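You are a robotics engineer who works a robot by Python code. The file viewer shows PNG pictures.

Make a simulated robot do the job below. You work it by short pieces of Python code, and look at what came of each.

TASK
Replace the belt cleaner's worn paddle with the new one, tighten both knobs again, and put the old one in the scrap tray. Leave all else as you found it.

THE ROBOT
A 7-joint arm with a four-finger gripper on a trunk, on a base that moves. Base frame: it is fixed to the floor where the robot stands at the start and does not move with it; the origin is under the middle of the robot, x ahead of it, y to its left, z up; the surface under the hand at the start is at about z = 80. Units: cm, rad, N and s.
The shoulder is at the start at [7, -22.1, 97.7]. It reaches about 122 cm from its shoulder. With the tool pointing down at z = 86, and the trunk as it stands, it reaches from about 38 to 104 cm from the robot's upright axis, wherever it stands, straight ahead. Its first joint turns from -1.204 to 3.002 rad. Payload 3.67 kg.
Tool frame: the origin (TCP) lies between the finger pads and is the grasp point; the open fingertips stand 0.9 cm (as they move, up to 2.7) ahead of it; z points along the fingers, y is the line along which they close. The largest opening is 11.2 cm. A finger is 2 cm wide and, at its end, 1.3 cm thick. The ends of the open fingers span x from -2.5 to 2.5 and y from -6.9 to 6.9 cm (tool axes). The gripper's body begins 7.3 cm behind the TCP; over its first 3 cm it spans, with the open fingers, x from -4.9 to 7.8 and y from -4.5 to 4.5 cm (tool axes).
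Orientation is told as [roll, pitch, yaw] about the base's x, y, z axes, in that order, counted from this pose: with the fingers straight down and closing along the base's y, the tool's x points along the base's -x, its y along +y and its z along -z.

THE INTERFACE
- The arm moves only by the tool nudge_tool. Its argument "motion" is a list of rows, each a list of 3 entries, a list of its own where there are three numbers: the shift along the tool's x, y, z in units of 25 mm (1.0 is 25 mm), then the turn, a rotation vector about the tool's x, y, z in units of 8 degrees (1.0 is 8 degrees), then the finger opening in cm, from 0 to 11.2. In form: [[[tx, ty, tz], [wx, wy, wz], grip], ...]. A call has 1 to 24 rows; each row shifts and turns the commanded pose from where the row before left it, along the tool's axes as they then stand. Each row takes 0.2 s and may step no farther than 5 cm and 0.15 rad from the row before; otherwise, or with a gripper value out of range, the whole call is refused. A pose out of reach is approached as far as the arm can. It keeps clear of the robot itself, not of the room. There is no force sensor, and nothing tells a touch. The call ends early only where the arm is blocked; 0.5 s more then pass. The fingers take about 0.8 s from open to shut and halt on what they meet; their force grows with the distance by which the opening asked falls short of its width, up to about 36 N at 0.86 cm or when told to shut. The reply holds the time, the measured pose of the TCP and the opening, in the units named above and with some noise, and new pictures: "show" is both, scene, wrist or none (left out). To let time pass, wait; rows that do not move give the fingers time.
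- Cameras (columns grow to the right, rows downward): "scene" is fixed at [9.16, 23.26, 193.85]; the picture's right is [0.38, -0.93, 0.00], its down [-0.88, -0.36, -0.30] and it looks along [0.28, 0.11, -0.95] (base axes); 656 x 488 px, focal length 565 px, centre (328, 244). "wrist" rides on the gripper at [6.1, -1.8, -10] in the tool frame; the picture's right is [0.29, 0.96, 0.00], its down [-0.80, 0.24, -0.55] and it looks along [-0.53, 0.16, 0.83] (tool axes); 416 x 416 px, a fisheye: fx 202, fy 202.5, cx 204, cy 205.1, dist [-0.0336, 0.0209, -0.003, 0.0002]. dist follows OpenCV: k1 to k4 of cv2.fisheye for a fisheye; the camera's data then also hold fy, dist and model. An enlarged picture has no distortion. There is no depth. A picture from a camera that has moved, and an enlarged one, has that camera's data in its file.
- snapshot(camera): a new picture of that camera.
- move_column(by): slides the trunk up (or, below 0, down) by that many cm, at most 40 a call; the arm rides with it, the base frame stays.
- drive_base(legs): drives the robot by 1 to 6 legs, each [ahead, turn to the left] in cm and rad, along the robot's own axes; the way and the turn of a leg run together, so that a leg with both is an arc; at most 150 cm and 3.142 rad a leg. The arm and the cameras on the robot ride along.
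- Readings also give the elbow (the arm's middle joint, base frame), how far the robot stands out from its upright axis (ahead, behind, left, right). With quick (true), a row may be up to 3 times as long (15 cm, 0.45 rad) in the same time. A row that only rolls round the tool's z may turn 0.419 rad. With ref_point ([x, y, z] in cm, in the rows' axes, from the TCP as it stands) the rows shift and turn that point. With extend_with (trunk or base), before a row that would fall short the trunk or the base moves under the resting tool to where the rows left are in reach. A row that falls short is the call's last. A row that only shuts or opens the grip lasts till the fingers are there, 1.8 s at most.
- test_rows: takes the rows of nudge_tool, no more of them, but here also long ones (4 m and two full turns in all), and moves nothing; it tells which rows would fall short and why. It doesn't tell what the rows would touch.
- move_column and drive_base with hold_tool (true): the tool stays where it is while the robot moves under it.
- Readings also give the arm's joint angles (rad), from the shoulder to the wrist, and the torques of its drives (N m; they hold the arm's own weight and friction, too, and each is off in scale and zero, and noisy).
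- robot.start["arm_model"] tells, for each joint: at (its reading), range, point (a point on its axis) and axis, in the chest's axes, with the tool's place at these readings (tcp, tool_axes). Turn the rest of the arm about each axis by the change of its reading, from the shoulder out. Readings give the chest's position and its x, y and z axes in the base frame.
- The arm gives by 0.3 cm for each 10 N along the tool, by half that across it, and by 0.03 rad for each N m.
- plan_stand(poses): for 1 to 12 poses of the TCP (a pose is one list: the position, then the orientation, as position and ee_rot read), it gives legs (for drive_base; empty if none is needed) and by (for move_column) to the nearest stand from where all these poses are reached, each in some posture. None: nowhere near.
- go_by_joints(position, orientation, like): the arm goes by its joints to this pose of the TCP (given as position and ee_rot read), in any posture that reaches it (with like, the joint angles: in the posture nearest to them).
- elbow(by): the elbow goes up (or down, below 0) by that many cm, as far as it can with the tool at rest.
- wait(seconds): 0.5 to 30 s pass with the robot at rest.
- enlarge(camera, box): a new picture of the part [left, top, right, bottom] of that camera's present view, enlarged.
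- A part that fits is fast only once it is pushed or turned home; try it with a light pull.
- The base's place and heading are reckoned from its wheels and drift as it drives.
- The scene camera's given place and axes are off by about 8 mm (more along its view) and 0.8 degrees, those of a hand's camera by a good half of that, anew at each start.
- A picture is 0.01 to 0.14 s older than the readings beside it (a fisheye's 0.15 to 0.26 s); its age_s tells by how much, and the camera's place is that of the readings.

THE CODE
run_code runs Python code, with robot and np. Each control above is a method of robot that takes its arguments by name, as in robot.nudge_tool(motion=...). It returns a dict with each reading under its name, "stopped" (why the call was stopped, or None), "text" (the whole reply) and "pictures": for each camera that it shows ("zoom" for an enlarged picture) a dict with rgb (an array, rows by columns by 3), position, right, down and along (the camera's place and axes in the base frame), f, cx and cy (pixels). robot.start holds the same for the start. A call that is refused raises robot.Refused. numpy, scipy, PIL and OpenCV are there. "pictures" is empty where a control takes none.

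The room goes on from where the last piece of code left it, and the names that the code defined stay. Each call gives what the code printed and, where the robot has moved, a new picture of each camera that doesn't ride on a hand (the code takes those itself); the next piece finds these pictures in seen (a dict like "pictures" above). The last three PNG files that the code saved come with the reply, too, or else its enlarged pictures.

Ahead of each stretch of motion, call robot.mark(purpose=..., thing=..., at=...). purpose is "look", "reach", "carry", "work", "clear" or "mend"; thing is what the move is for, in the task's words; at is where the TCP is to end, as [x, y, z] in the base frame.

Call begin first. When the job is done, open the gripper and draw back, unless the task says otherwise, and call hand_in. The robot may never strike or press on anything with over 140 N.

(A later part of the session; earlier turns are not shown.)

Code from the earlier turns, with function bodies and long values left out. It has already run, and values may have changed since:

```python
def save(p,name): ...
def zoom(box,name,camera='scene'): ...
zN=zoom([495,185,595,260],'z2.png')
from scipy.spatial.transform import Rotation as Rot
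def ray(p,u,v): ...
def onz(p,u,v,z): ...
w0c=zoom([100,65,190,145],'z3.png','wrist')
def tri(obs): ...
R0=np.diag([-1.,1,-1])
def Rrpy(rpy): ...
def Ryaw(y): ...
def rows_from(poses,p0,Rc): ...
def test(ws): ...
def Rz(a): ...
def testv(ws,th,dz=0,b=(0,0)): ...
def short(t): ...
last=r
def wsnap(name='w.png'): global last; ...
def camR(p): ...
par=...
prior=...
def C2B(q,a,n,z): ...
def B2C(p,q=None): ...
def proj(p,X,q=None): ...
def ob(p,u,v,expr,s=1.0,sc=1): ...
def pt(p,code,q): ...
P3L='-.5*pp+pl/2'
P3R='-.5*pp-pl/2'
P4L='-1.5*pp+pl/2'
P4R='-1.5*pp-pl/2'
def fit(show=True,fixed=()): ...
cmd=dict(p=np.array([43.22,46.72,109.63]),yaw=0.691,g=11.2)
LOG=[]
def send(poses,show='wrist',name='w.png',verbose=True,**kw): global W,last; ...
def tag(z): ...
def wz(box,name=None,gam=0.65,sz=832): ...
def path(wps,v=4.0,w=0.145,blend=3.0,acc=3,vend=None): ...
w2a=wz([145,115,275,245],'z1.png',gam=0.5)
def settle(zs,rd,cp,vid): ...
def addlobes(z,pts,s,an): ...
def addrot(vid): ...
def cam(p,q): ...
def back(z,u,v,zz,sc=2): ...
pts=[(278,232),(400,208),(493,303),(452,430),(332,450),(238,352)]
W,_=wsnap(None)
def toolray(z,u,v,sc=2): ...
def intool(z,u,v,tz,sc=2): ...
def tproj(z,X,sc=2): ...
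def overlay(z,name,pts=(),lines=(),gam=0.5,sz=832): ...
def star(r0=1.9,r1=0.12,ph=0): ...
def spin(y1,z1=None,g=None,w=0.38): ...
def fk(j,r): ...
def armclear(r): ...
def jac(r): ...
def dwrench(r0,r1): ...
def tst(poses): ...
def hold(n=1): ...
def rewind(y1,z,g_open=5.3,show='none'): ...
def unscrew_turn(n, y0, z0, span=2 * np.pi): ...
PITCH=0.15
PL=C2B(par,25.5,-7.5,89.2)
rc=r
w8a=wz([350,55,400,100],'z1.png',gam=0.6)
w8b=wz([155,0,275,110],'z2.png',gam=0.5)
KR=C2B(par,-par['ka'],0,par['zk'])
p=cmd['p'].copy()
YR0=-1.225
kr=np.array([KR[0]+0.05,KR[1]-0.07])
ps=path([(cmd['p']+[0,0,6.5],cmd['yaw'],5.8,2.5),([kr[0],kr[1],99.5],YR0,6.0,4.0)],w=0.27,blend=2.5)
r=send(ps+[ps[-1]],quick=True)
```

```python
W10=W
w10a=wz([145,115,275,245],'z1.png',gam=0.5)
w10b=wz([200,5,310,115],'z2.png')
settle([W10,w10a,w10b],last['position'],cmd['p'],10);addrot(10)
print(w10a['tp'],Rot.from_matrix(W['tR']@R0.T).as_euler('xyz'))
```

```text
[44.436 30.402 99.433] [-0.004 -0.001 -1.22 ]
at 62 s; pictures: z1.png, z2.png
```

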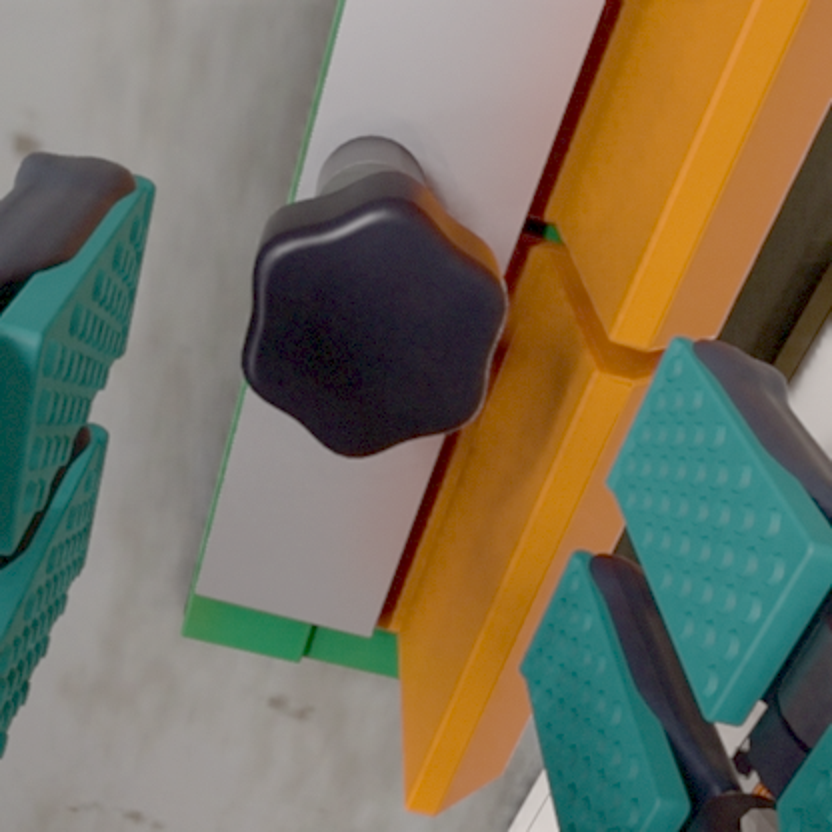

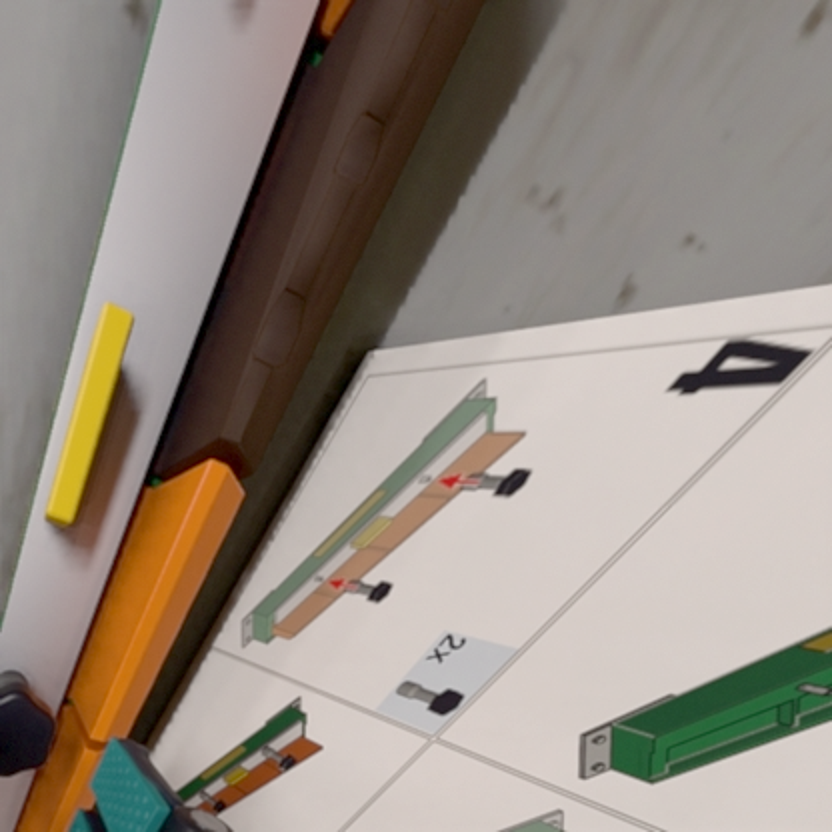

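```python
ptsR=[(274,244),(390,202),(498,287),(474,418),(357,454),(250,369)]
par['aR']=0.76
addlobes(w10a,ptsR,-1,'aR')
for u,v,e in [(195,594,'C(-bh,nbf,zb)'),(371,636,'C(-bh,nbb,zb)'),(182,635,'C(-gh,ngf,zg)'),(407,808,f'C({P4R},npf,zp)'),(437,814,f'C({P4R},npt,zp)'),(503,773,f'C({P4R},npb,zpb)'),(610,338,f'C({P3R},npf,zp)'),(650,350,f'C({P3R},npt,zp)'),(596,370,f'C({P4L},npf,zp)')]: ob(w10a,u,v,e,1.6,2)
for u,v,e in [(107,302,'C(hh,nhf,zh)'),(134,315,'C(hh,nhb,zh)'),(46,517,'C(-hh,nhf,zh)'),(70,528,'C(-hh,nhb,zh)'),(211,458,f'C({P3L},npf,zp)'),(229,466,f'C({P3L},npt,zp)'),(244,492,f'C({P3L},npb,zpb)')]: ob(w10b,u,v,e,1.4,2)
fit()
KR=C2B(par,-par['ka'],0,par['zk']);print(KR,C2B(par,par['ka'],0,par['zk']))
q=np.array([back(w10a,u,v,par['zk']-.1)[:2] for u,v in ptsR]);d=q-q.mean(0);print(q.mean(0),np.linalg.norm(d,axis=1),np.degrees(np.arctan2(d[:,1],d[:,0]))%60)
for zz,pp in ((w2a,pts),(w10a,ptsR)):
    q=np.array([intool(zz,u,v,5.95) for u,v in pp]);d=q-q.mean(0);print(q.mean(0),np.mean(np.degrees(np.arctan2(d[:,1],d[:,0])+.5)%60)-28.65)
```

```text
cx=40.626(0.050) cy=40.967(0.070) phi=0.349(0.003) zt=79.809(0.233) bh=21.554(0.071) nbf=-1.407(0.034) nbb=3.097(0.033) zb=86.005(0.152) gh=23.567(0.084) ngf=-1.464(0.036) ngb=7.888(0.064) zg=85.108(0.173) zgb=84.924(0.193) ka=11.039(0.041) zk=93.699(0.152) kr=1.913(0.021) aL=0.968(0.016) aR=0.992(0.024) zp=91.578(0.147) npf=3.990(0.029) npt=4.651(0.033) npb=6.342(0.040) zpb=89.758(0.158) pl=10.476(0.043) pp=11.048(0.038) hh=2.977(0.023) nhf=-0.737(0.037) nhb=0.292(0.033) zh=88.656(0.159) ph=26.567(0.093) nlf=-1.460(0.047) nlb=7.917(0.066) zl=80.198(0.191) wx=0.005(0.051) wy=0.069(0.043) wz=0.156(0.105) wrx=0.001(0.003) wry=0.005(0.003) wrz=0.004(0.002) sx=-0.023(0.411) sy=0.447(0.347) sz=-0.856(0.338) srx=0.003(0.004) sry=0.001(0.003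) srz=0.002(0.003) dx=0.065(0.188) dy=-0.087(0.322) dth=-0.006(0.006) fo=2.468(0.025) fi=0.512(0.021) fy=5.597(0.036) fz=0.888(0.079) zw=91.602(0.171) v0x=0.001(0.060) v0y=-0.002(0.060) v0z=-0.022(0.064) v1x=-0.090(0.075) v1y=0.216(0.096) v1z=-0.033(0.059) v2x=-0.002(0.047) v2y=0.053(0.062) v2z=0.149(0.065) fy6=3.013(0.024) fz6=2.472(0.099) zkb=92.300(50.000) r0x=-0.001(0.003) r0y=-0.001(0.003) r0z=0.000(0.006) r1x=-0.001(0.002) r1y=0.002(0.003) r1z=-0.000(0.003) r2x=0.003(0.003) r2y=-0.001(0.003) r2z=0.022(0.004) pn=0.000(50.000) v8x=0.007(0.055) v8y=-0.024(0.060) v8z=-0.026(0.059) r8x=-0.000(0.003) r8y=0.001(0.003) r8z=-0.002(0.004) zs=87.578(0.151) v10x=0.006(0.054) v10y=-0.049(0.075) v10z=0.101(0.068) r10x=-0.001(0.003) r10y=-0.001(0.003) r10z=-0.002(0.004)
rms 0.7019905634683997
C(-ka,0,zk) [343. 230.] [2.767 1.013]
C(bh,nbf,zb) [125. 311.] [-0.716 -2.412]
K(1,aL+-2*np.pi/3) [166. 225.] [-2.049 -0.862]
K(-1,aR+2*np.pi/3) [137. 122.] [-2.154  1.32 ]
[44.4   30.593 93.699] [36.853 51.341 93.699]
[44.423 30.615] [1.889 1.87  1.872 2.013 1.96  1.901] [53.501 59.989 57.907 54.906 58.88  53.345]
[ 0.227 -0.018  5.95 ] 1.4776103675025318
[0.263 0.097 5.95 ] -6.3943965346133815
at 62 s; pictures: none, as the robot has not moved
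```

```python
kr=cmd['p'][:2]+[0.0,0.22];YR0=-1.125;ZG=94.55
g=np.array([kr[0],kr[1],ZG])
print(tst([(g,YR0,5.4)]+[(g,YR0+k*np.pi/3,5.4) for k in range(1,7)]))
ps=path([(g,YR0,5.4)],v=2.0,acc=2)
r=send(ps+[(g,YR0,0.0),(g,YR0,0.0)],name=None)
w11a=wz([140,130,290,280],'z1.png',gam=0.45)
```

```text
every row is in reach
t=63.6 pos=[44.4, 30.59, 94.59] err=[-0.033  0.011  0.04 ] rp=[-0.003, -0.001] eyaw=0.005 g=3.8 j=[2.892, 0.099, 0.466, 2.166, -0.272, -0.815, 2.435] tq=[20.54, 6.98, 3.54, -12.67, -0.05, -0.22, 0.05] ch=97.73
at 64 s; pictures: scene, z1.png
```

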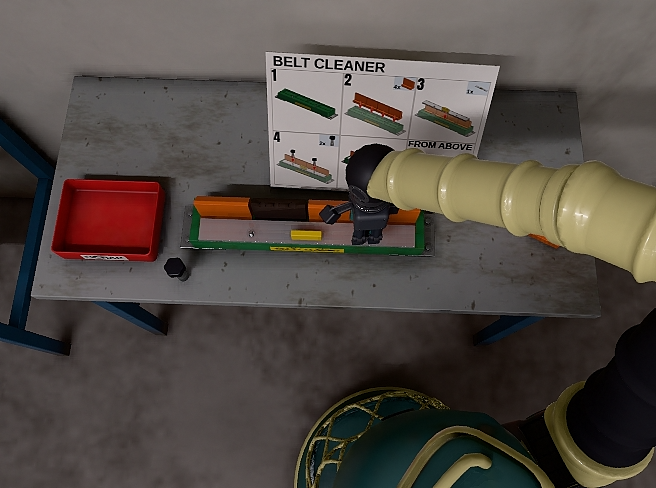

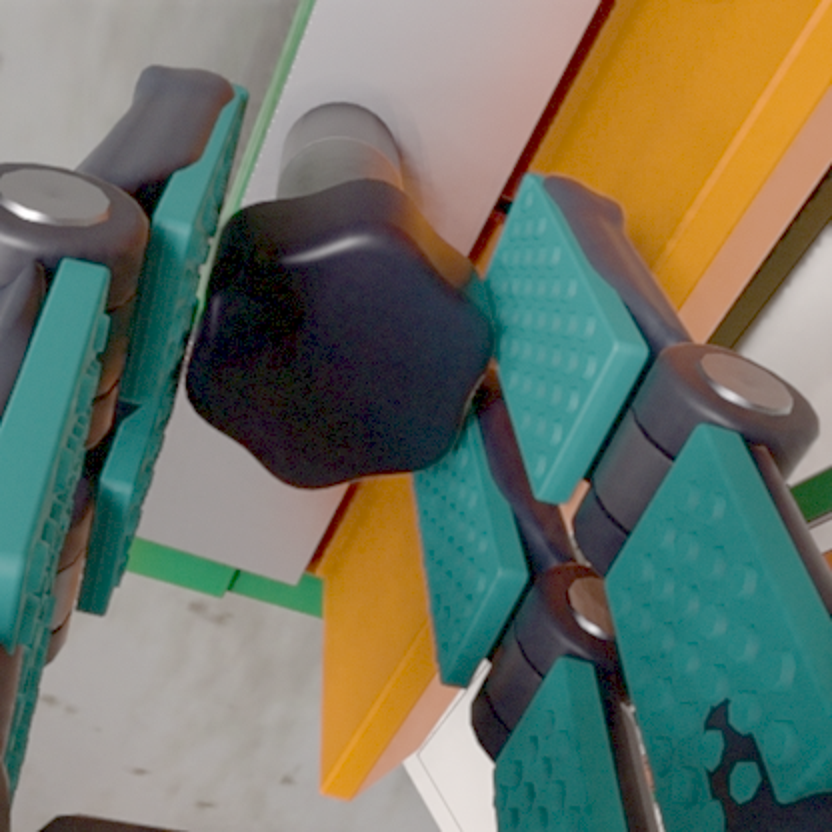

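```python
robot.mark(purpose='work',thing='right knob',at=[kr[0],kr[1],ZG+0.75])
nR0=len(LOG)
ps=[(cmd['p'].copy(),YR0+0.06,0),(cmd['p'].copy(),YR0+0.18,0)]
sv=dict(cmd);cmd['yaw']=YR0+0.18;ps+=spin(YR0+2*np.pi,ZG+PITCH,w=0.41);cmd.update(sv)
r=send(ps,show='none');rbR=r;print(armclear(r)[1])
if not r['stopped']:
    r=rewind(YR0,ZG+PITCH)
if not r['stopped']:
    r=send(spin(YR0+2*np.pi,ZG+2*PITCH,w=0.41));print(armclear(r)[1],dwrench(rbR,r))
```

```text
t=67.6 pos=[44.38, 30.62, 94.62] err=[-0.053  0.041 -0.08 ] rp=[-0.006, 0.003] eyaw=0.005 g=3.8 j=[2.005, 0.682, 1.518, 2.166, -1.162, -1.566, -3.002] tq=[32.58, -2.03, 17.23, -7.8, -1.0, -0.93, 0.08] ch=97.74
[-58.384   8.322 115.524]
t=72.7 pos=[44.39, 30.58, 94.63] err=[-0.043  0.001 -0.07 ] rp=[-0.003, 0.003] eyaw=0.000 g=3.8 j=[2.883, 0.12, 0.48, 2.166, -0.302, -0.822, 2.466] tq=[21.49, 5.58, 3.92, -12.14, -0.09, 0.05, 0.1] ch=97.73
t=76.5 pos=[44.42, 30.42, 94.88] err=[-0.013 -0.159  0.03 ] rp=[-0.005, -0.001] eyaw=0.008 g=3.8 j=[2.005, 0.682, 1.518, 2.166, -1.162, -1.569, -3.002] tq=[31.08, -2.92, 18.28, -7.02, -0.77, -0.54, 0.28] ch=97.95
[-58.569   8.294 115.734] [-2.468  0.348 -1.277  0.123 -0.126 -0.194]
at 76 s; pictures: scene, w.png
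```

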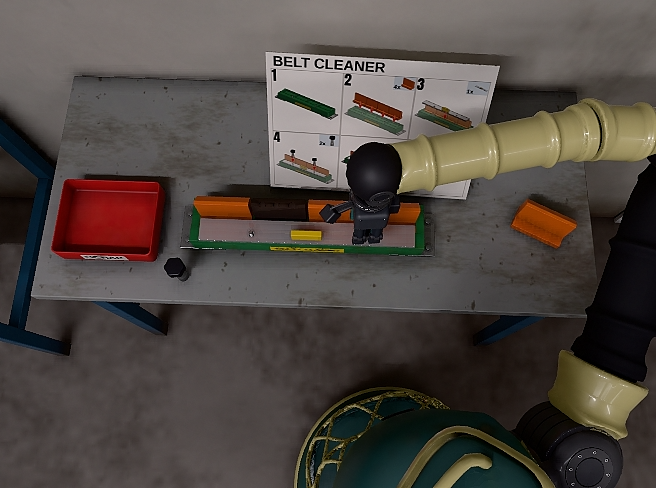

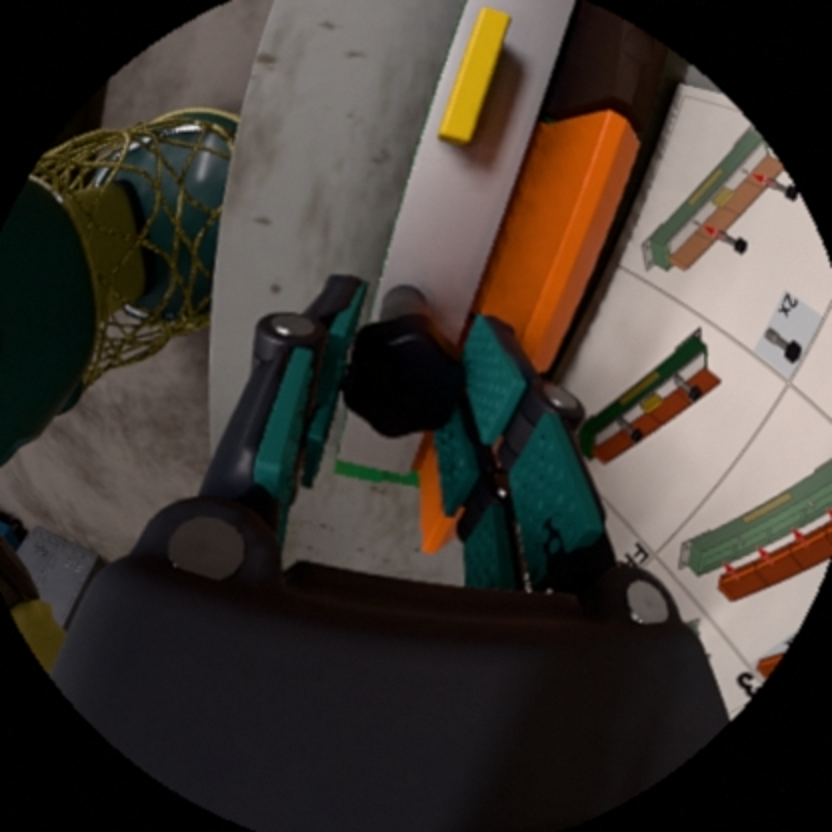

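```python
YR1=5.0
r=rewind(YR0,ZG+2*PITCH)
if not r['stopped']: r=send(spin(YR1,ZG+3*PITCH,w=0.41),show='none')
if not r['stopped']: r=rewind(YR1-2*np.pi,ZG+3*PITCH)
if not r['stopped']: r=send(spin(YR1,ZG+4*PITCH,w=0.41),show='none');rbR=r
if not r['stopped']: r=rewind(YR1-2*np.pi,ZG+4*PITCH)
if not r['stopped']:
    ps=spin(YR1,ZG+5*PITCH+0.05,w=0.41);p=ps[-1][0]+[0,0,0.4]
    r=send(ps+[(p,YR1,0),(p,YR1,0)]);print(dwrench(rbR,r),W['tp'])
    w12a=wz([140,130,290,280],'z1.png',gam=0.45)
```

```text
t=81.6 pos=[44.41, 30.42, 94.91] err=[-0.023 -0.159  0.06 ] rp=[-0.003, 0.002] eyaw=-0.002 g=3.8 j=[2.878, 0.134, 0.49, 2.164, -0.321, -0.831, 2.487] tq=[21.65, 3.23, 3.84, -12.49, -0.17, 0.02, 0.21] ch=97.72
t=85.2 pos=[44.56, 30.51, 95.04] err=[ 0.127 -0.069  0.04 ] rp=[-0.004, 0.002] eyaw=0.007 g=3.8 j=[2.012, 0.682, 1.518, 2.162, -1.157, -1.567, -2.847] tq=[31.21, -1.48, 18.1, -8.29, -1.07, -0.57, 0.17] ch=97.7
t=90.4 pos=[44.56, 30.49, 95.06] err=[ 0.127 -0.089  0.06 ] rp=[-0.003, 0.001] eyaw=0.003 g=3.8 j=[2.892, 0.115, 0.475, 2.162, -0.288, -0.827, 2.609] tq=[20.87, 5.7, 2.95, -13.87, -0.4, 0.19, 0.09] ch=97.71
t=94.2 pos=[44.36, 30.56, 95.16] err=[-0.073 -0.019  0.01 ] rp=[-0.003, 0.001] eyaw=0.003 g=3.8 j=[2.0, 0.682, 1.534, 2.162, -1.161, -1.58, -2.838] tq=[32.75, -3.44, 17.35, -7.63, -0.67, -0.61, 0.11] ch=97.8
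t=99.3 pos=[44.35, 30.59, 95.15] err=[-0.083  0.011  0.   ] rp=[-0.004, 0.004] eyaw=0.002 g=3.8 j=[2.885, 0.134, 0.489, 2.162, -0.314, -0.834, 2.635] tq=[20.51, 5.96, 3.2, -13.87, -0.27, 0.34, 0.01] ch=97.65
t=103.2 pos=[44.44, 30.55, 95.66] err=[ 0.007 -0.029 -0.09 ] rp=[-0.002, 0.007] eyaw=0.006 g=3.8 j=[2.007, 0.684, 1.539, 2.157, -1.152, -1.581, -2.847] tq=[32.21, -3.19, 18.92, -7.32, -0.42, -0.87, 0.15] ch=97.61
[-0.466 -1.393  1.193 -0.041 -0.029 -0.034] [44.413 30.689 95.577]
at 103 s; pictures: scene, w.png, z1.png
```

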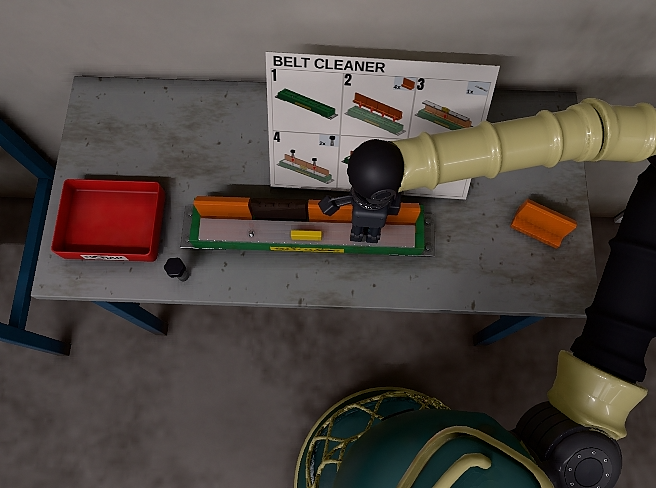

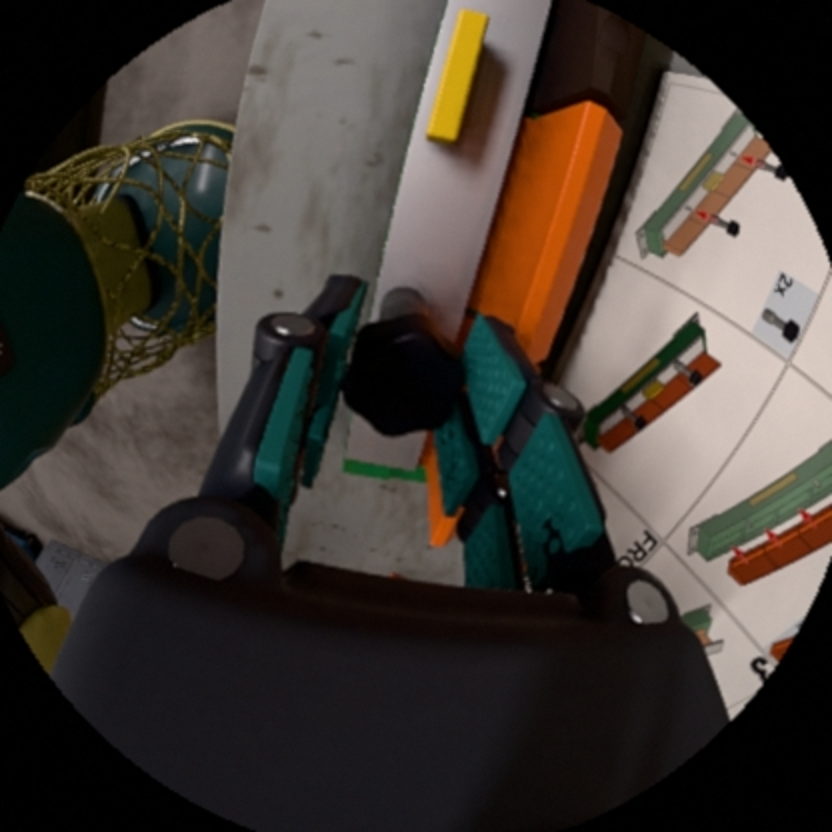

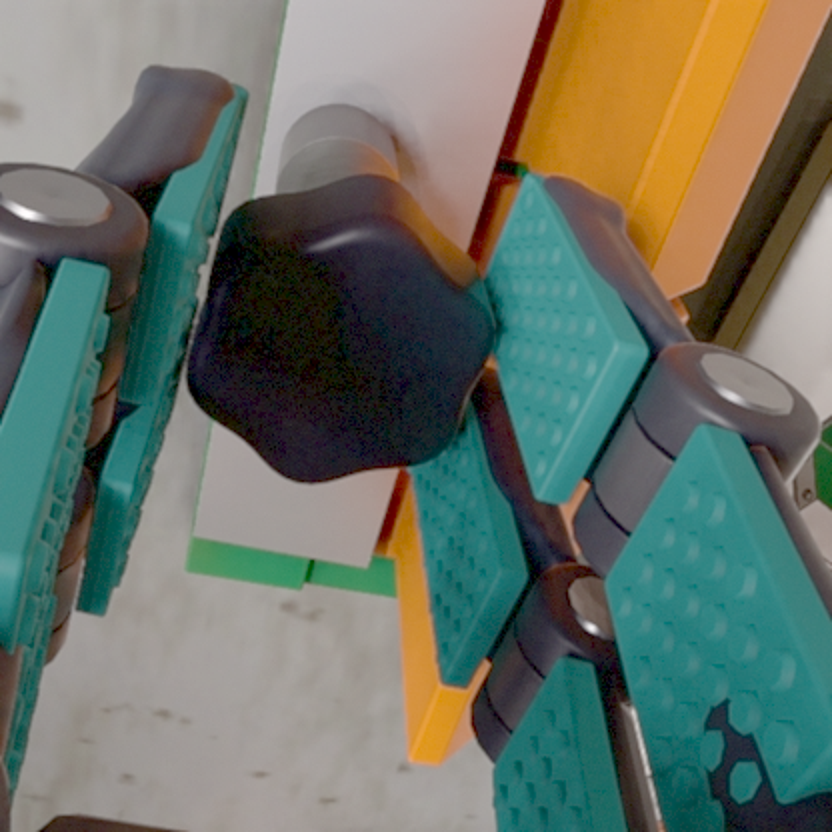

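```python
KRread=np.mean([l[3]['position'][:2] for l in LOG[nR0:]],axis=0);print('knob R in readings',KRread,cmd)
def inplane(z,u,v,ax,val,sc=2):
    o,d=toolray(z,u,v,sc);return o+d*(val-o[ax])/d[ax]
tag(W10)
for nm,uv in dict(kn_c=(238,319),kn_out=(207,318),kn_in=(275,320),tip_out=(293,270),tip_in=(332,277),link_out=(203,380),link_out2=(180,495),kn2c=(600,415),kn2o=(620,430)).items(): print(nm,inplane(W10,*uv,0,2.5))
PR=C2B(par,-28.5,-6.5,88.9);YPR=YR1-1.9
ps=path([(cmd['p']+[0,0,3.2],cmd['yaw']-0.1,0,1.6),([PR[0],PR[1],97.5],YPR+0.5,0,3.5),(PR,YPR,0,2.5)],blend=1.5)
print(PR,len(ps),tst(ps))
```

```text
knob R in readings [44.43  30.527] {'p': array([44.433, 30.579, 95.75 ]), 'yaw': 5.0, 'g': 0}
kn_c [ 2.5   -4.355 -2.287]
kn_out [ 2.5   -4.978 -2.56 ]
kn_in [ 2.5   -3.615 -1.925]
tip_out [ 2.5   -4.237  1.97 ]
tip_in [ 2.5   -3.022  2.164]
link_out [ 2.5   -4.035 -4.743]
link_out2 [ 2.5   -3.359 -7.054]
kn2c [ 2.5    4.361 -2.265]
kn2o [ 2.5    4.798 -2.74 ]
[44.261 11.962 88.9  ] 16 would fall short: row 15 (row 15: joint 4 at its end (1 is at the shoulder); short by 0.7 cm and 0.035 rad; the last pose is in reach with the trunk moved by -5.0 cm; with extend_with the robot looks for a place from which the rows are in reach)
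at 103 s; pictures: scene
```

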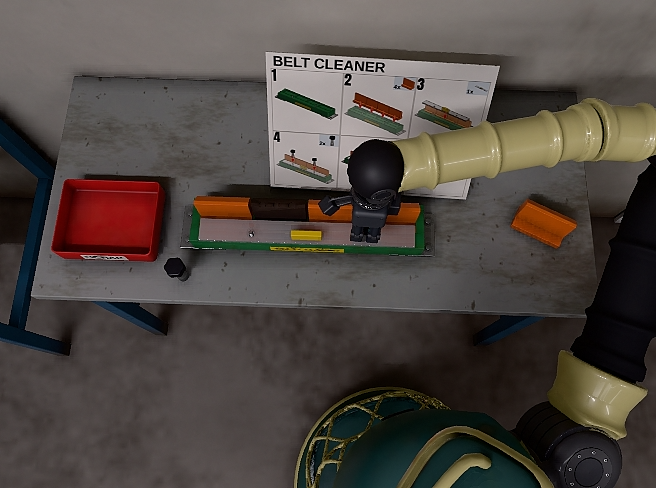

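```python
PR=C2B(par,-30.5,-1.5,88.6);YPR=YR1-1.9
mid=C2B(par,-24,-2.2,98.6)
ps=path([(cmd['p']+[0,0,3.3],cmd['yaw']-0.1,0,1.6),([PR[0],PR[1],98.5],YPR+0.5,0,3.5),(PR,YPR,0,2.5)],blend=1.5)
t=tst(ps);print(PR,len(ps),t)
if t.startswith('every'):
    robot.mark(purpose='carry',thing='right knob',at=[PR[0],PR[1],88.2])
    r=send(ps,show='none');rc=r
    r=send([(cmd['p']+[0,0,-0.3],cmd['yaw'],0),(cmd['p']+[0,0,-0.5],cmd['yaw'],0),(cmd['p']+[0,0,-0.5],cmd['yaw'],0)])
    print(dwrench(rc,r),W['tp'])
```

```text
[49.644 11.792 88.6  ] 17 every row is in reach
t=107.2 pos=[49.8, 11.89, 88.56] err=[ 0.156  0.098 -0.04 ] rp=[0.002, 0.004] eyaw=0.005 g=3.8 j=[2.197, 1.117, 1.239, 2.449, -1.222, -1.527, -1.138] tq=[21.99, -18.95, 17.07, -6.04, 0.09, -0.16, 0.02] ch=97.56
t=108.0 pos=[49.77, 11.77, 88.35] err=[ 0.126 -0.022  0.25 ] rp=[0.0, 0.002] eyaw=0.007 g=3.8 j=[2.194, 1.119, 1.236, 2.45, -1.227, -1.522, -1.14] tq=[18.76, -19.53, 13.79, -4.1, 0.19, -0.21, 0.13] ch=97.58
[-1.607  0.811 -8.842 -0.263 -0.294 -0.111] [49.791 11.953 88.203]
at 108 s; pictures: scene, w.png
```

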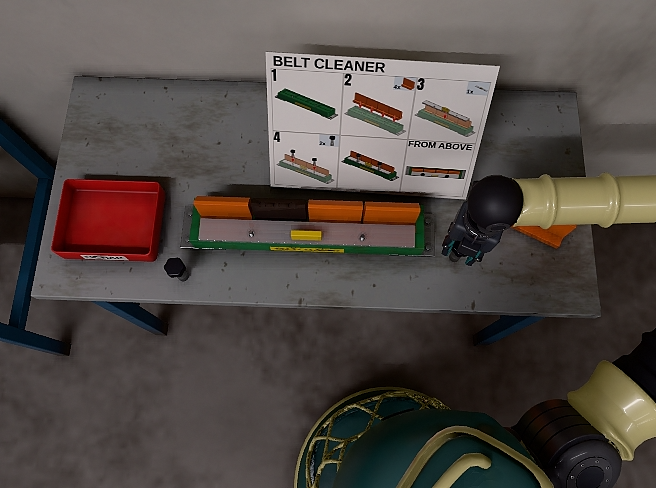

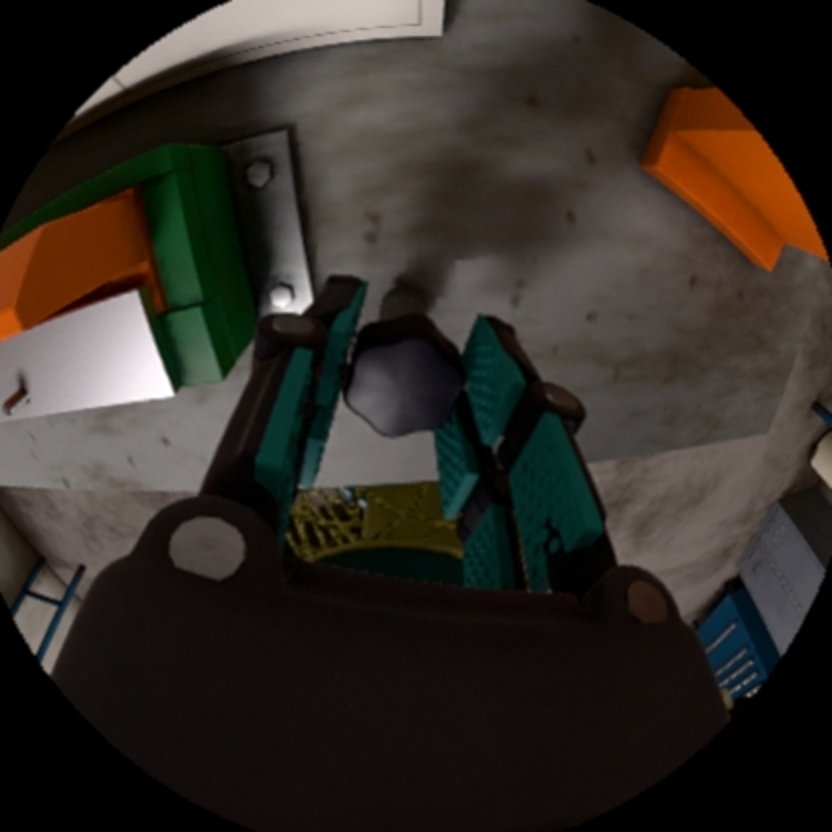

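```python
W13=W
w13a=wz([20,55,165,205],'z1.png',gam=0.55)
w13b=wz([312,35,412,145],'z2.png',gam=0.55)
settle([W13,w13a,w13b],last['position'],None,13);addrot(13)
refSL=zoom([225,205,285,250],'z3.png');refSR=robot.enlarge(camera='scene',box=[333,208,393,253])['pictures']['zoom']
refAll=robot.enlarge(camera='scene',box=[175,150,440,300])['pictures']['zoom']
```

```text
at 108 s; pictures: z1.png, z2.png, z3.png
```

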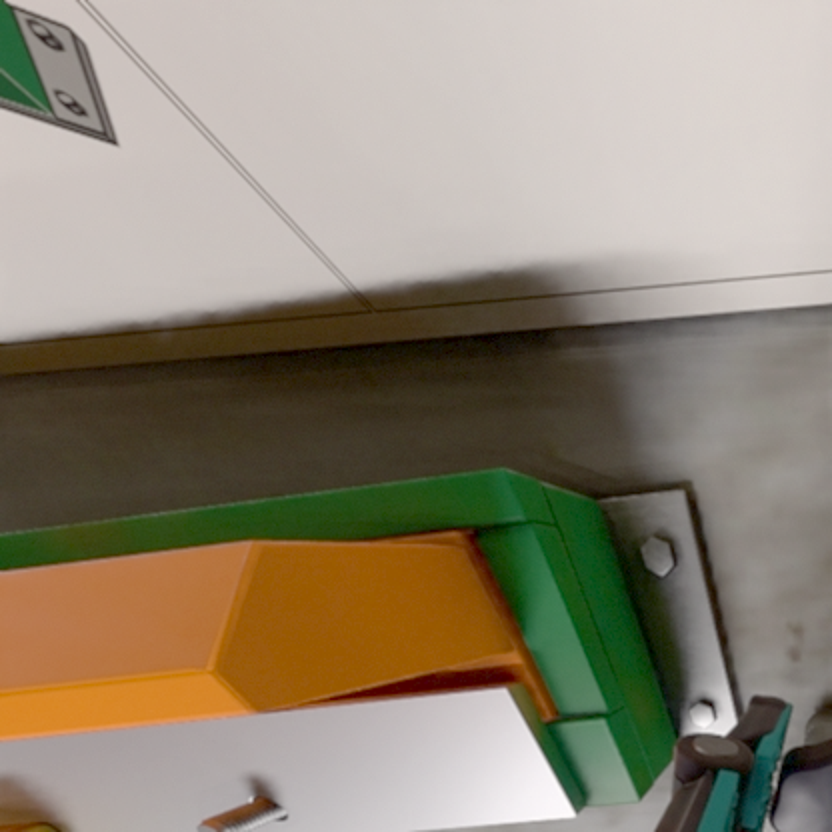

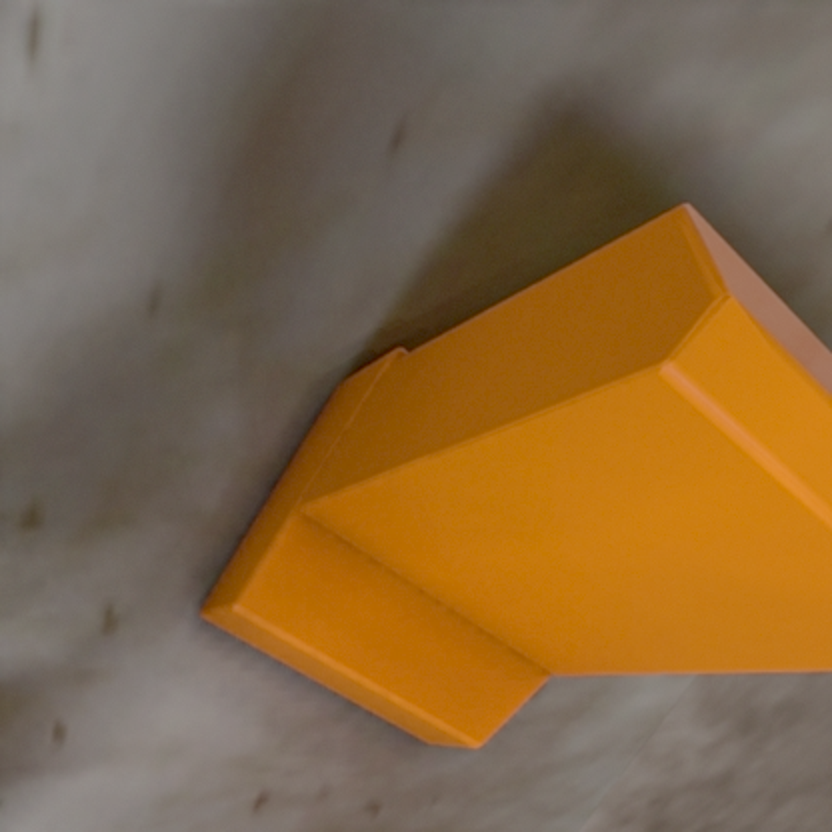

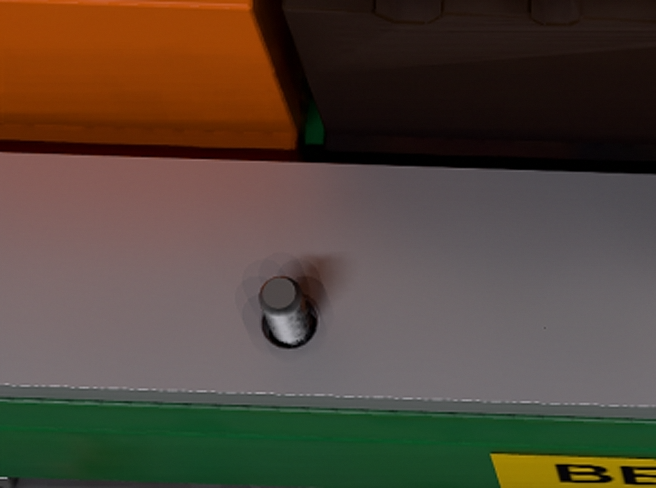

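```python
robot.mark(purpose='clear',thing='right knob',at=[PR[0],PR[1],94])
p=cmd['p'].copy();p[2]=88.27
r=send([(p,cmd['yaw'],3.6),(p,cmd['yaw'],4.2),(p,cmd['yaw'],5.0),(p,cmd['yaw'],5.8),(p,cmd['yaw'],5.8)],name=None)
PRc=cmd['p'].copy();w14a=wz([140,130,290,280],'z1.png',gam=0.45)
YB=par['phi']+np.pi/2
H=C2B(par,0,-0.22,95.0)
robot.mark(purpose='reach',thing='clamp bar handle',at=[H[0],H[1],89.5])
ps=path([(cmd['p']+[0,0,8.0],cmd['yaw']-0.1,5.8,2.5),(C2B(par,-12,-0.8,96.8),YB+0.35,4.0,4.0),(H,YB,2.8,3.0)],blend=2.5)
print(len(ps))
r=send(ps+[ps[-1]])
```

```text
t=109.2 pos=[49.82, 11.8, 88.26] err=[ 0.176  0.008 -0.01 ] rp=[-0.001, 0.003] eyaw=0.007 g=5.8 j=[2.194, 1.119, 1.234, 2.452, -1.229, -1.518, -1.138] tq=[21.14, -19.54, 16.45, -5.74, 0.05, -0.1, 0.02] ch=97.56
14
t=112.7 pos=[40.37, 40.86, 94.97] err=[-0.05  -0.031 -0.03 ] rp=[-0.001, -0.004] eyaw=0.006 g=2.82 j=[2.258, 0.408, 1.222, 1.993, -1.004, -1.302, 0.159] tq=[31.71, 1.29, 17.88, -9.35, 0.02, -0.04, 0.03] ch=97.73
at 113 s; pictures: scene, z1.png, w.png
```

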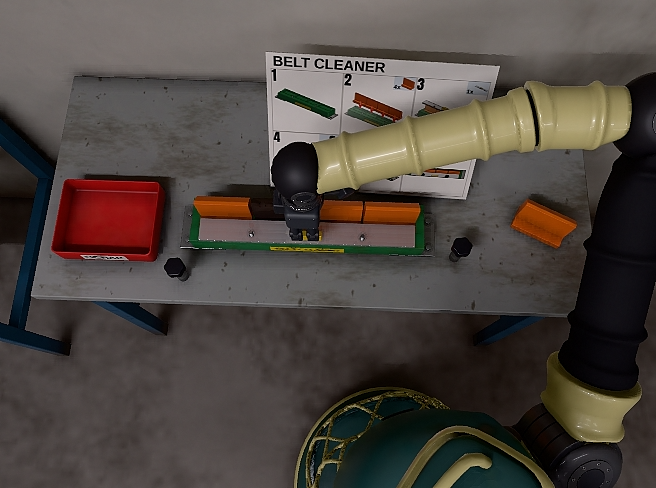

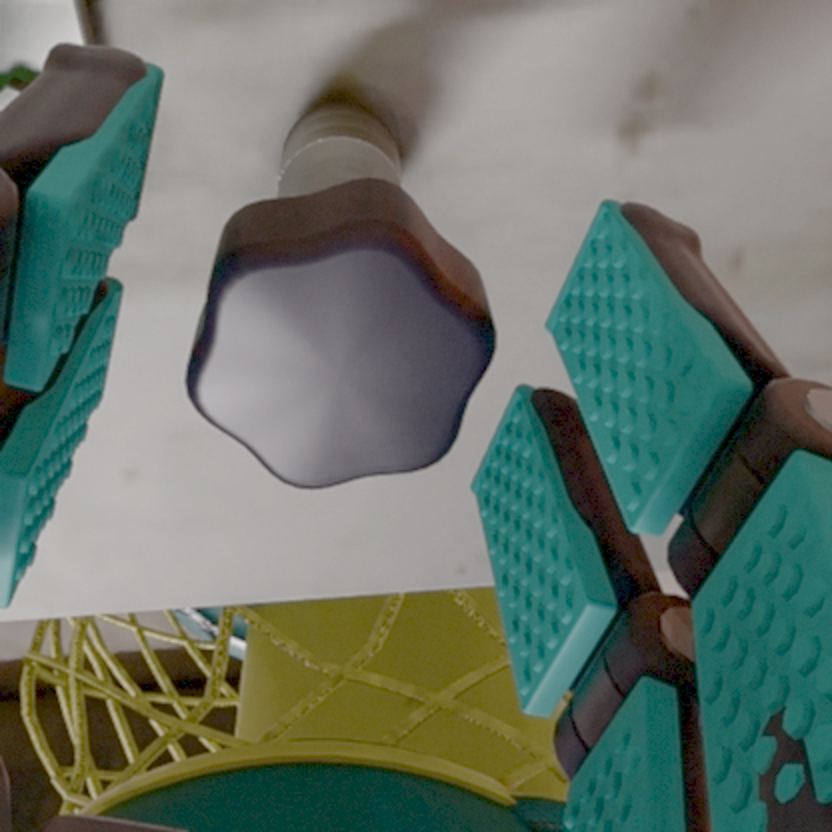

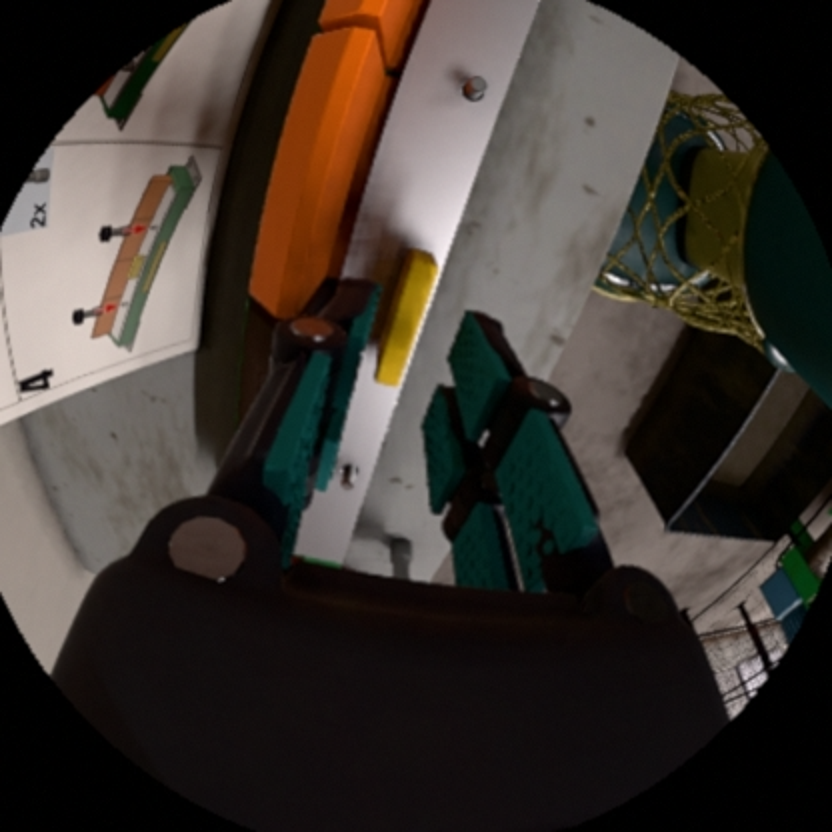

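```python
W15=W
w15a=wz([165,110,245,205],'z1.png')
w15b=wz([205,15,270,75],'z2.png')
w15c=wz([145,215,205,290],'z3.png')
settle([W15,w15a,w15b,w15c],last['position'],cmd['p'],15);addrot(15)
print(w15a['tp'],Rot.from_matrix(W['tR']@R0.T).as_euler('xyz'),YB)
```

```text
[40.396 40.92  94.977] [-0.001 -0.004  1.927] 1.9196943918728087
at 113 s; pictures: z1.png, z2.png, z3.png
```

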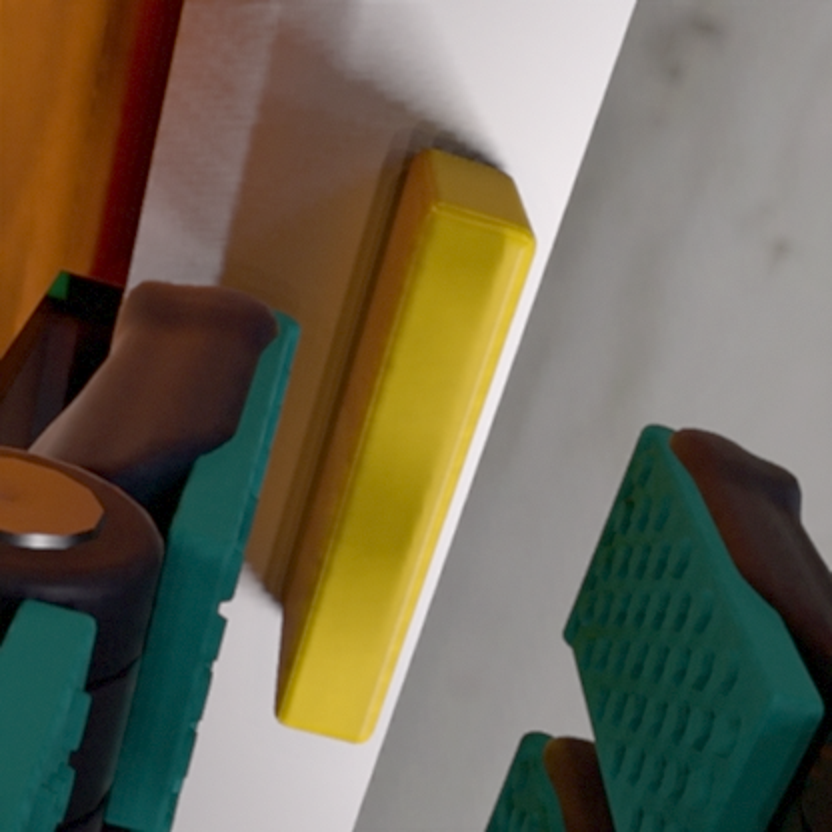

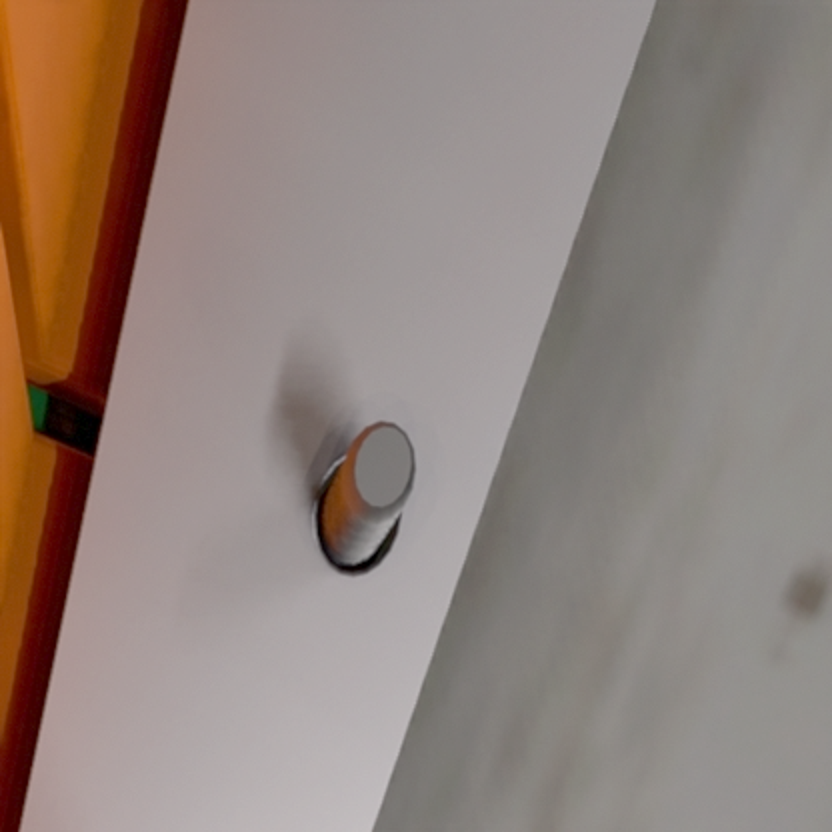

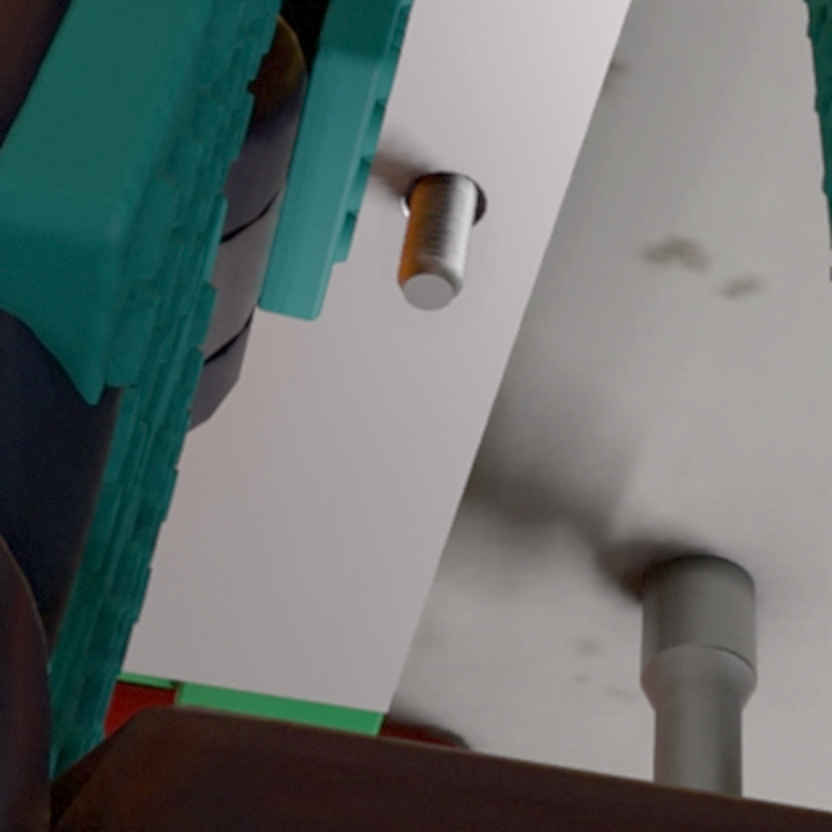

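```python
for u,v,e in [(433,203,'C(-hh,nhb,zh)'),(537,238,'C(-hh,nhf,zh)'),(276,722,'C(hh,nhb,zh)'),(369,745,'C(hh,nhf,zh)'),(425,147,'C(-hh,nhb,zb)'),(512,176,'C(-hh,nhf,zb)')]: ob(w15a,u,v,e,2,2)
for u,v,e in [(384,466,'C(-ka,0,zs)'),(358,513,'C(-ka,0,zb)')]: ob(w15b,u,v,e,1.2,2)
for u,v,e in [(429,291,'C(ka,0,zs)'),(445,201,'C(ka,0,zb)'),(387,713,'C(bh,nbf,zb)')]: ob(w15c,u,v,e,1.5,2)
for u,v,e in [(577,816,'C(-bh,nbf,zb)'),(506,687,'C(-bh,nbb,zb)'),(640,798,'C(-gh,ngf,zg)'),(506,467,'C(-gh,ngb,zgb)'),(685,489,'C(-ph,nlb,zl)'),(250,711,f'C({P4R},npf,zp)'),(212,670,f'C({P4R},npt,zp)'),(253,540,f'C({P4R},npb,zpb)')]: ob(w13a,u,v,e,1.3,2)
# new paddle: own frame (qx,qy,qphi), origin on the blade's front face, mid-length
par.update(qx=62.3,qy=-3.0,qphi=-0.03,ht=7.8,hf=1.2,fl=5.35,ff=-2.2,fb=2.6)
_pt=pt
def pt(p,code,q):
    env=dict(q);env['C']=lambda a,n,z:C2B(q,a,n,z);env['T']=lambda x,y,z:p['tp']+p['tR']@np.array([x,y,z]);env['np']=np
    env['K']=lambda s,ang:C2B(q,s*q['ka'],0,q['zk']-0.1)+q['kr']*np.array([np.cos(ang),np.sin(ang),0])
    env['N']=lambda a,n,h:C2B(dict(cx=q['qx'],cy=q['qy'],phi=q['qphi']),a,n,q['zt']+h)
    return eval(code,env)
TF='0,ht';TB='npt-npf,ht';CH='npb-npf,ht-zp+zpb'
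for u,v,e in [(665,363,f'N(pl/2,{TF})'),(730,293,f'N(pl/2,{TB})'),(687,202,f'N(pl/2,{CH})'),(302,510,'N(pl/2,0,hf)'),(550,675,'N(-pl/2,0,hf)'),(234,606,'N(fl,ff,hf)'),(200,615,'N(fl,ff,0)'),(478,749,'N(-fl,ff,hf)'),(400,346,'N(fl,fb,hf)')]: ob(w13b,u,v,e,2,2)
for u,v,e in [(208,128,f'N(pl/2,{TF})'),(215,110,f'N(pl/2,{TB})'),(215,90,f'N(pl/2,{CH})'),(531,278,f'N(-pl/2,{TF})'),(535,261,f'N(-pl/2,{TB})'),(531,233,f'N(-pl/2,{CH})'),(444,345,'N(-pl/2,0,hf)'),(143,205,'N(pl/2,0,hf)'),(421,399,'N(-fl,ff,hf)'),(118,257,'N(fl,ff,hf)'),(103,274,'N(fl,ff,0)'),(404,413,'N(-fl,ff,0)')]: ob(zN,u,v,e,2)
for u,v,e in [(93,203,f'N(-pl/2,{TF})'),(93,219,f'N(-pl/2,{TB})'),(108,259,f'N(-pl/2,{CH})'),(334,304,f'N(pl/2,{TF})'),(329,346,f'N(pl/2,{CH})'),(159,153,'N(-fl,ff,hf)'),(365,241,'N(fl,ff,hf)'),(154,200,'N(-pl/2,0,hf)')]: ob(w0c,u,v,e,1.5)
fit()
tz=w15a['tp'][2]-par['zh']
q=np.array([intool(w15a,u,v,tz) for u,v in [(433,203),(537,238),(276,722),(369,745)]]);print(q,q.mean(0))
tz=w15a['tp'][2]-par['zs'];sR=intool(w15b,384,466,tz);sL=intool(w15c,429,291,tz);print(sR,sL,np.arctan2(sR[1]-sL[1],sR[0]-sL[0]))
```

```text
cx=40.607(0.034) cy=41.027(0.036) phi=0.350(0.002) zt=79.886(0.159) bh=21.489(0.039) nbf=-1.399(0.027) nbb=3.084(0.027) zb=86.145(0.110) gh=23.493(0.045) ngf=-1.454(0.032) ngb=7.878(0.047) zg=85.248(0.126) zgb=85.069(0.134) ka=11.005(0.026) zk=93.832(0.121) kr=1.905(0.020) aL=0.968(0.016) aR=0.992(0.023) zp=91.747(0.107) npf=3.965(0.023) npt=4.614(0.025) npb=6.304(0.028) zpb=89.957(0.111) pl=10.422(0.027) pp=11.001(0.021) hh=2.955(0.017) nhf=-0.765(0.027) nhb=0.273(0.022) zh=88.843(0.115) ph=26.479(0.053) nlf=-1.447(0.042) nlb=7.895(0.051) zl=80.326(0.140) wx=0.013(0.039) wy=0.051(0.038) wz=0.130(0.097) wrx=0.001(0.002) wry=0.006(0.002) wrz=0.005(0.002) sx=0.049(0.348) sy=0.626(0.269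) sz=-1.072(0.239) srx=0.003(0.003) sry=0.001(0.002) srz=0.001(0.002) dx=-0.001(0.134) dy=0.013(0.298) dth=-0.005(0.005) fo=2.473(0.022) fi=0.514(0.021) fy=5.609(0.030) fz=0.889(0.079) zw=91.765(0.141) v0x=0.000(0.059) v0y=0.000(0.060) v0z=-0.026(0.055) v1x=-0.103(0.067) v1y=0.283(0.065) v1z=-0.017(0.046) v2x=0.001(0.044) v2y=0.042(0.054) v2z=0.211(0.052) fy6=3.021(0.022) fz6=2.481(0.098) zkb=92.300(50.000) r0x=-0.001(0.003) r0y=-0.002(0.003) r0z=-0.002(0.005) r1x=-0.002(0.002) r1y=0.001(0.003) r1z=0.001(0.003) r2x=0.002(0.003) r2y=-0.001(0.003) r2z=0.022(0.003) pn=0.000(50.000) v8x=-0.010(0.052) v8y=-0.045(0.063) v8z=0.003(0.049) r8x=-0.001(0.003) r8y=0.000(0.003) r8z=-0.001(0.003) zs=87.703(0.111) v10x=-0.002(0.043) v10y=0.000(0.043) v10z=0.156(0.057) r10x=-0.001(0.002) r10y=-0.001(0.003) r10z=-0.000(0.003) v13x=-0.012(0.054) v13y=-0.016(0.054) v13z=-0.025(0.048) r13x=-0.001(0.003) r13y=0.000(0.003) r13z=-0.002(0.003) v15x=0.046(0.044) v15y=-0.007(0.045) v15z=-0.026(0.047) r15x=-0.001(0.003) r15y=-0.000(0.003) r15z=-0.001(0.003) qx=62.163(0.092) qy=-2.447(0.097) qphi=-0.095(0.004) ht=7.880(0.103) hf=1.444(0.102) fl=5.179(0.030) ff=-2.107(0.043) fb=2.799(0.069)
rms 0.6655522178979829
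C(-ka,0,zk) [343. 230.] [2.662 1.091]
C(bh,nbf,zb) [125. 311.] [-0.849 -2.435]
C(-hh,nhf,zh) [117. 290.] [-1.019  2.077]
K(-1,aR+2*np.pi/3) [137. 122.] [-1.908  1.238]
[[ 2.921 -0.425  6.134]
 [ 2.899  0.63   6.134]
 [-2.997 -0.482  6.134]
 [-2.991  0.623  6.134]] [-0.042  0.087  6.134]
[10.985 -0.134  7.274] [-11.041  -0.265   7.274] 0.00593800170833612
at 113 s; pictures: none, as the robot has not moved
```

```python
HG=cmd['p']+Ryaw(YB)@np.array([-0.02,0.06,0]);HG[2]=89.5
ps=path([(HG,YB,2.6)],v=1.6,acc=2)
r=send(ps,show='none');rc=r
r=send([(HG,YB,0.0),(HG,YB,0.0)]);rHG=r
print(dwrench(rc,r),W['tp'])
W16=W
w16b=wz([205,0,285,70],'z2.png')
```

```text
t=114.0 pos=[40.27, 40.94, 89.49] err=[-0.087  0.05  -0.01 ] rp=[0.001, -0.002] eyaw=0.006 g=2.67 j=[2.215, 0.393, 1.168, 2.03, -1.068, -1.225, 0.19] tq=[33.34, 1.89, 17.95, -7.9, 0.09, -0.06, 0.13] ch=97.71
t=114.8 pos=[40.29, 40.91, 89.51] err=[-0.067  0.02   0.01 ] rp=[0.001, -0.002] eyaw=0.004 g=1.19 j=[2.217, 0.393, 1.168, 2.03, -1.07, -1.225, 0.192] tq=[32.75, 1.69, 17.49, -7.77, 0.02, 0.06, 0.09] ch=97.71
[ 0.145  0.31  -1.306  0.066  0.042  0.04 ] [40.386 41.107 89.396]
at 115 s; pictures: scene, w.png, z2.png
```

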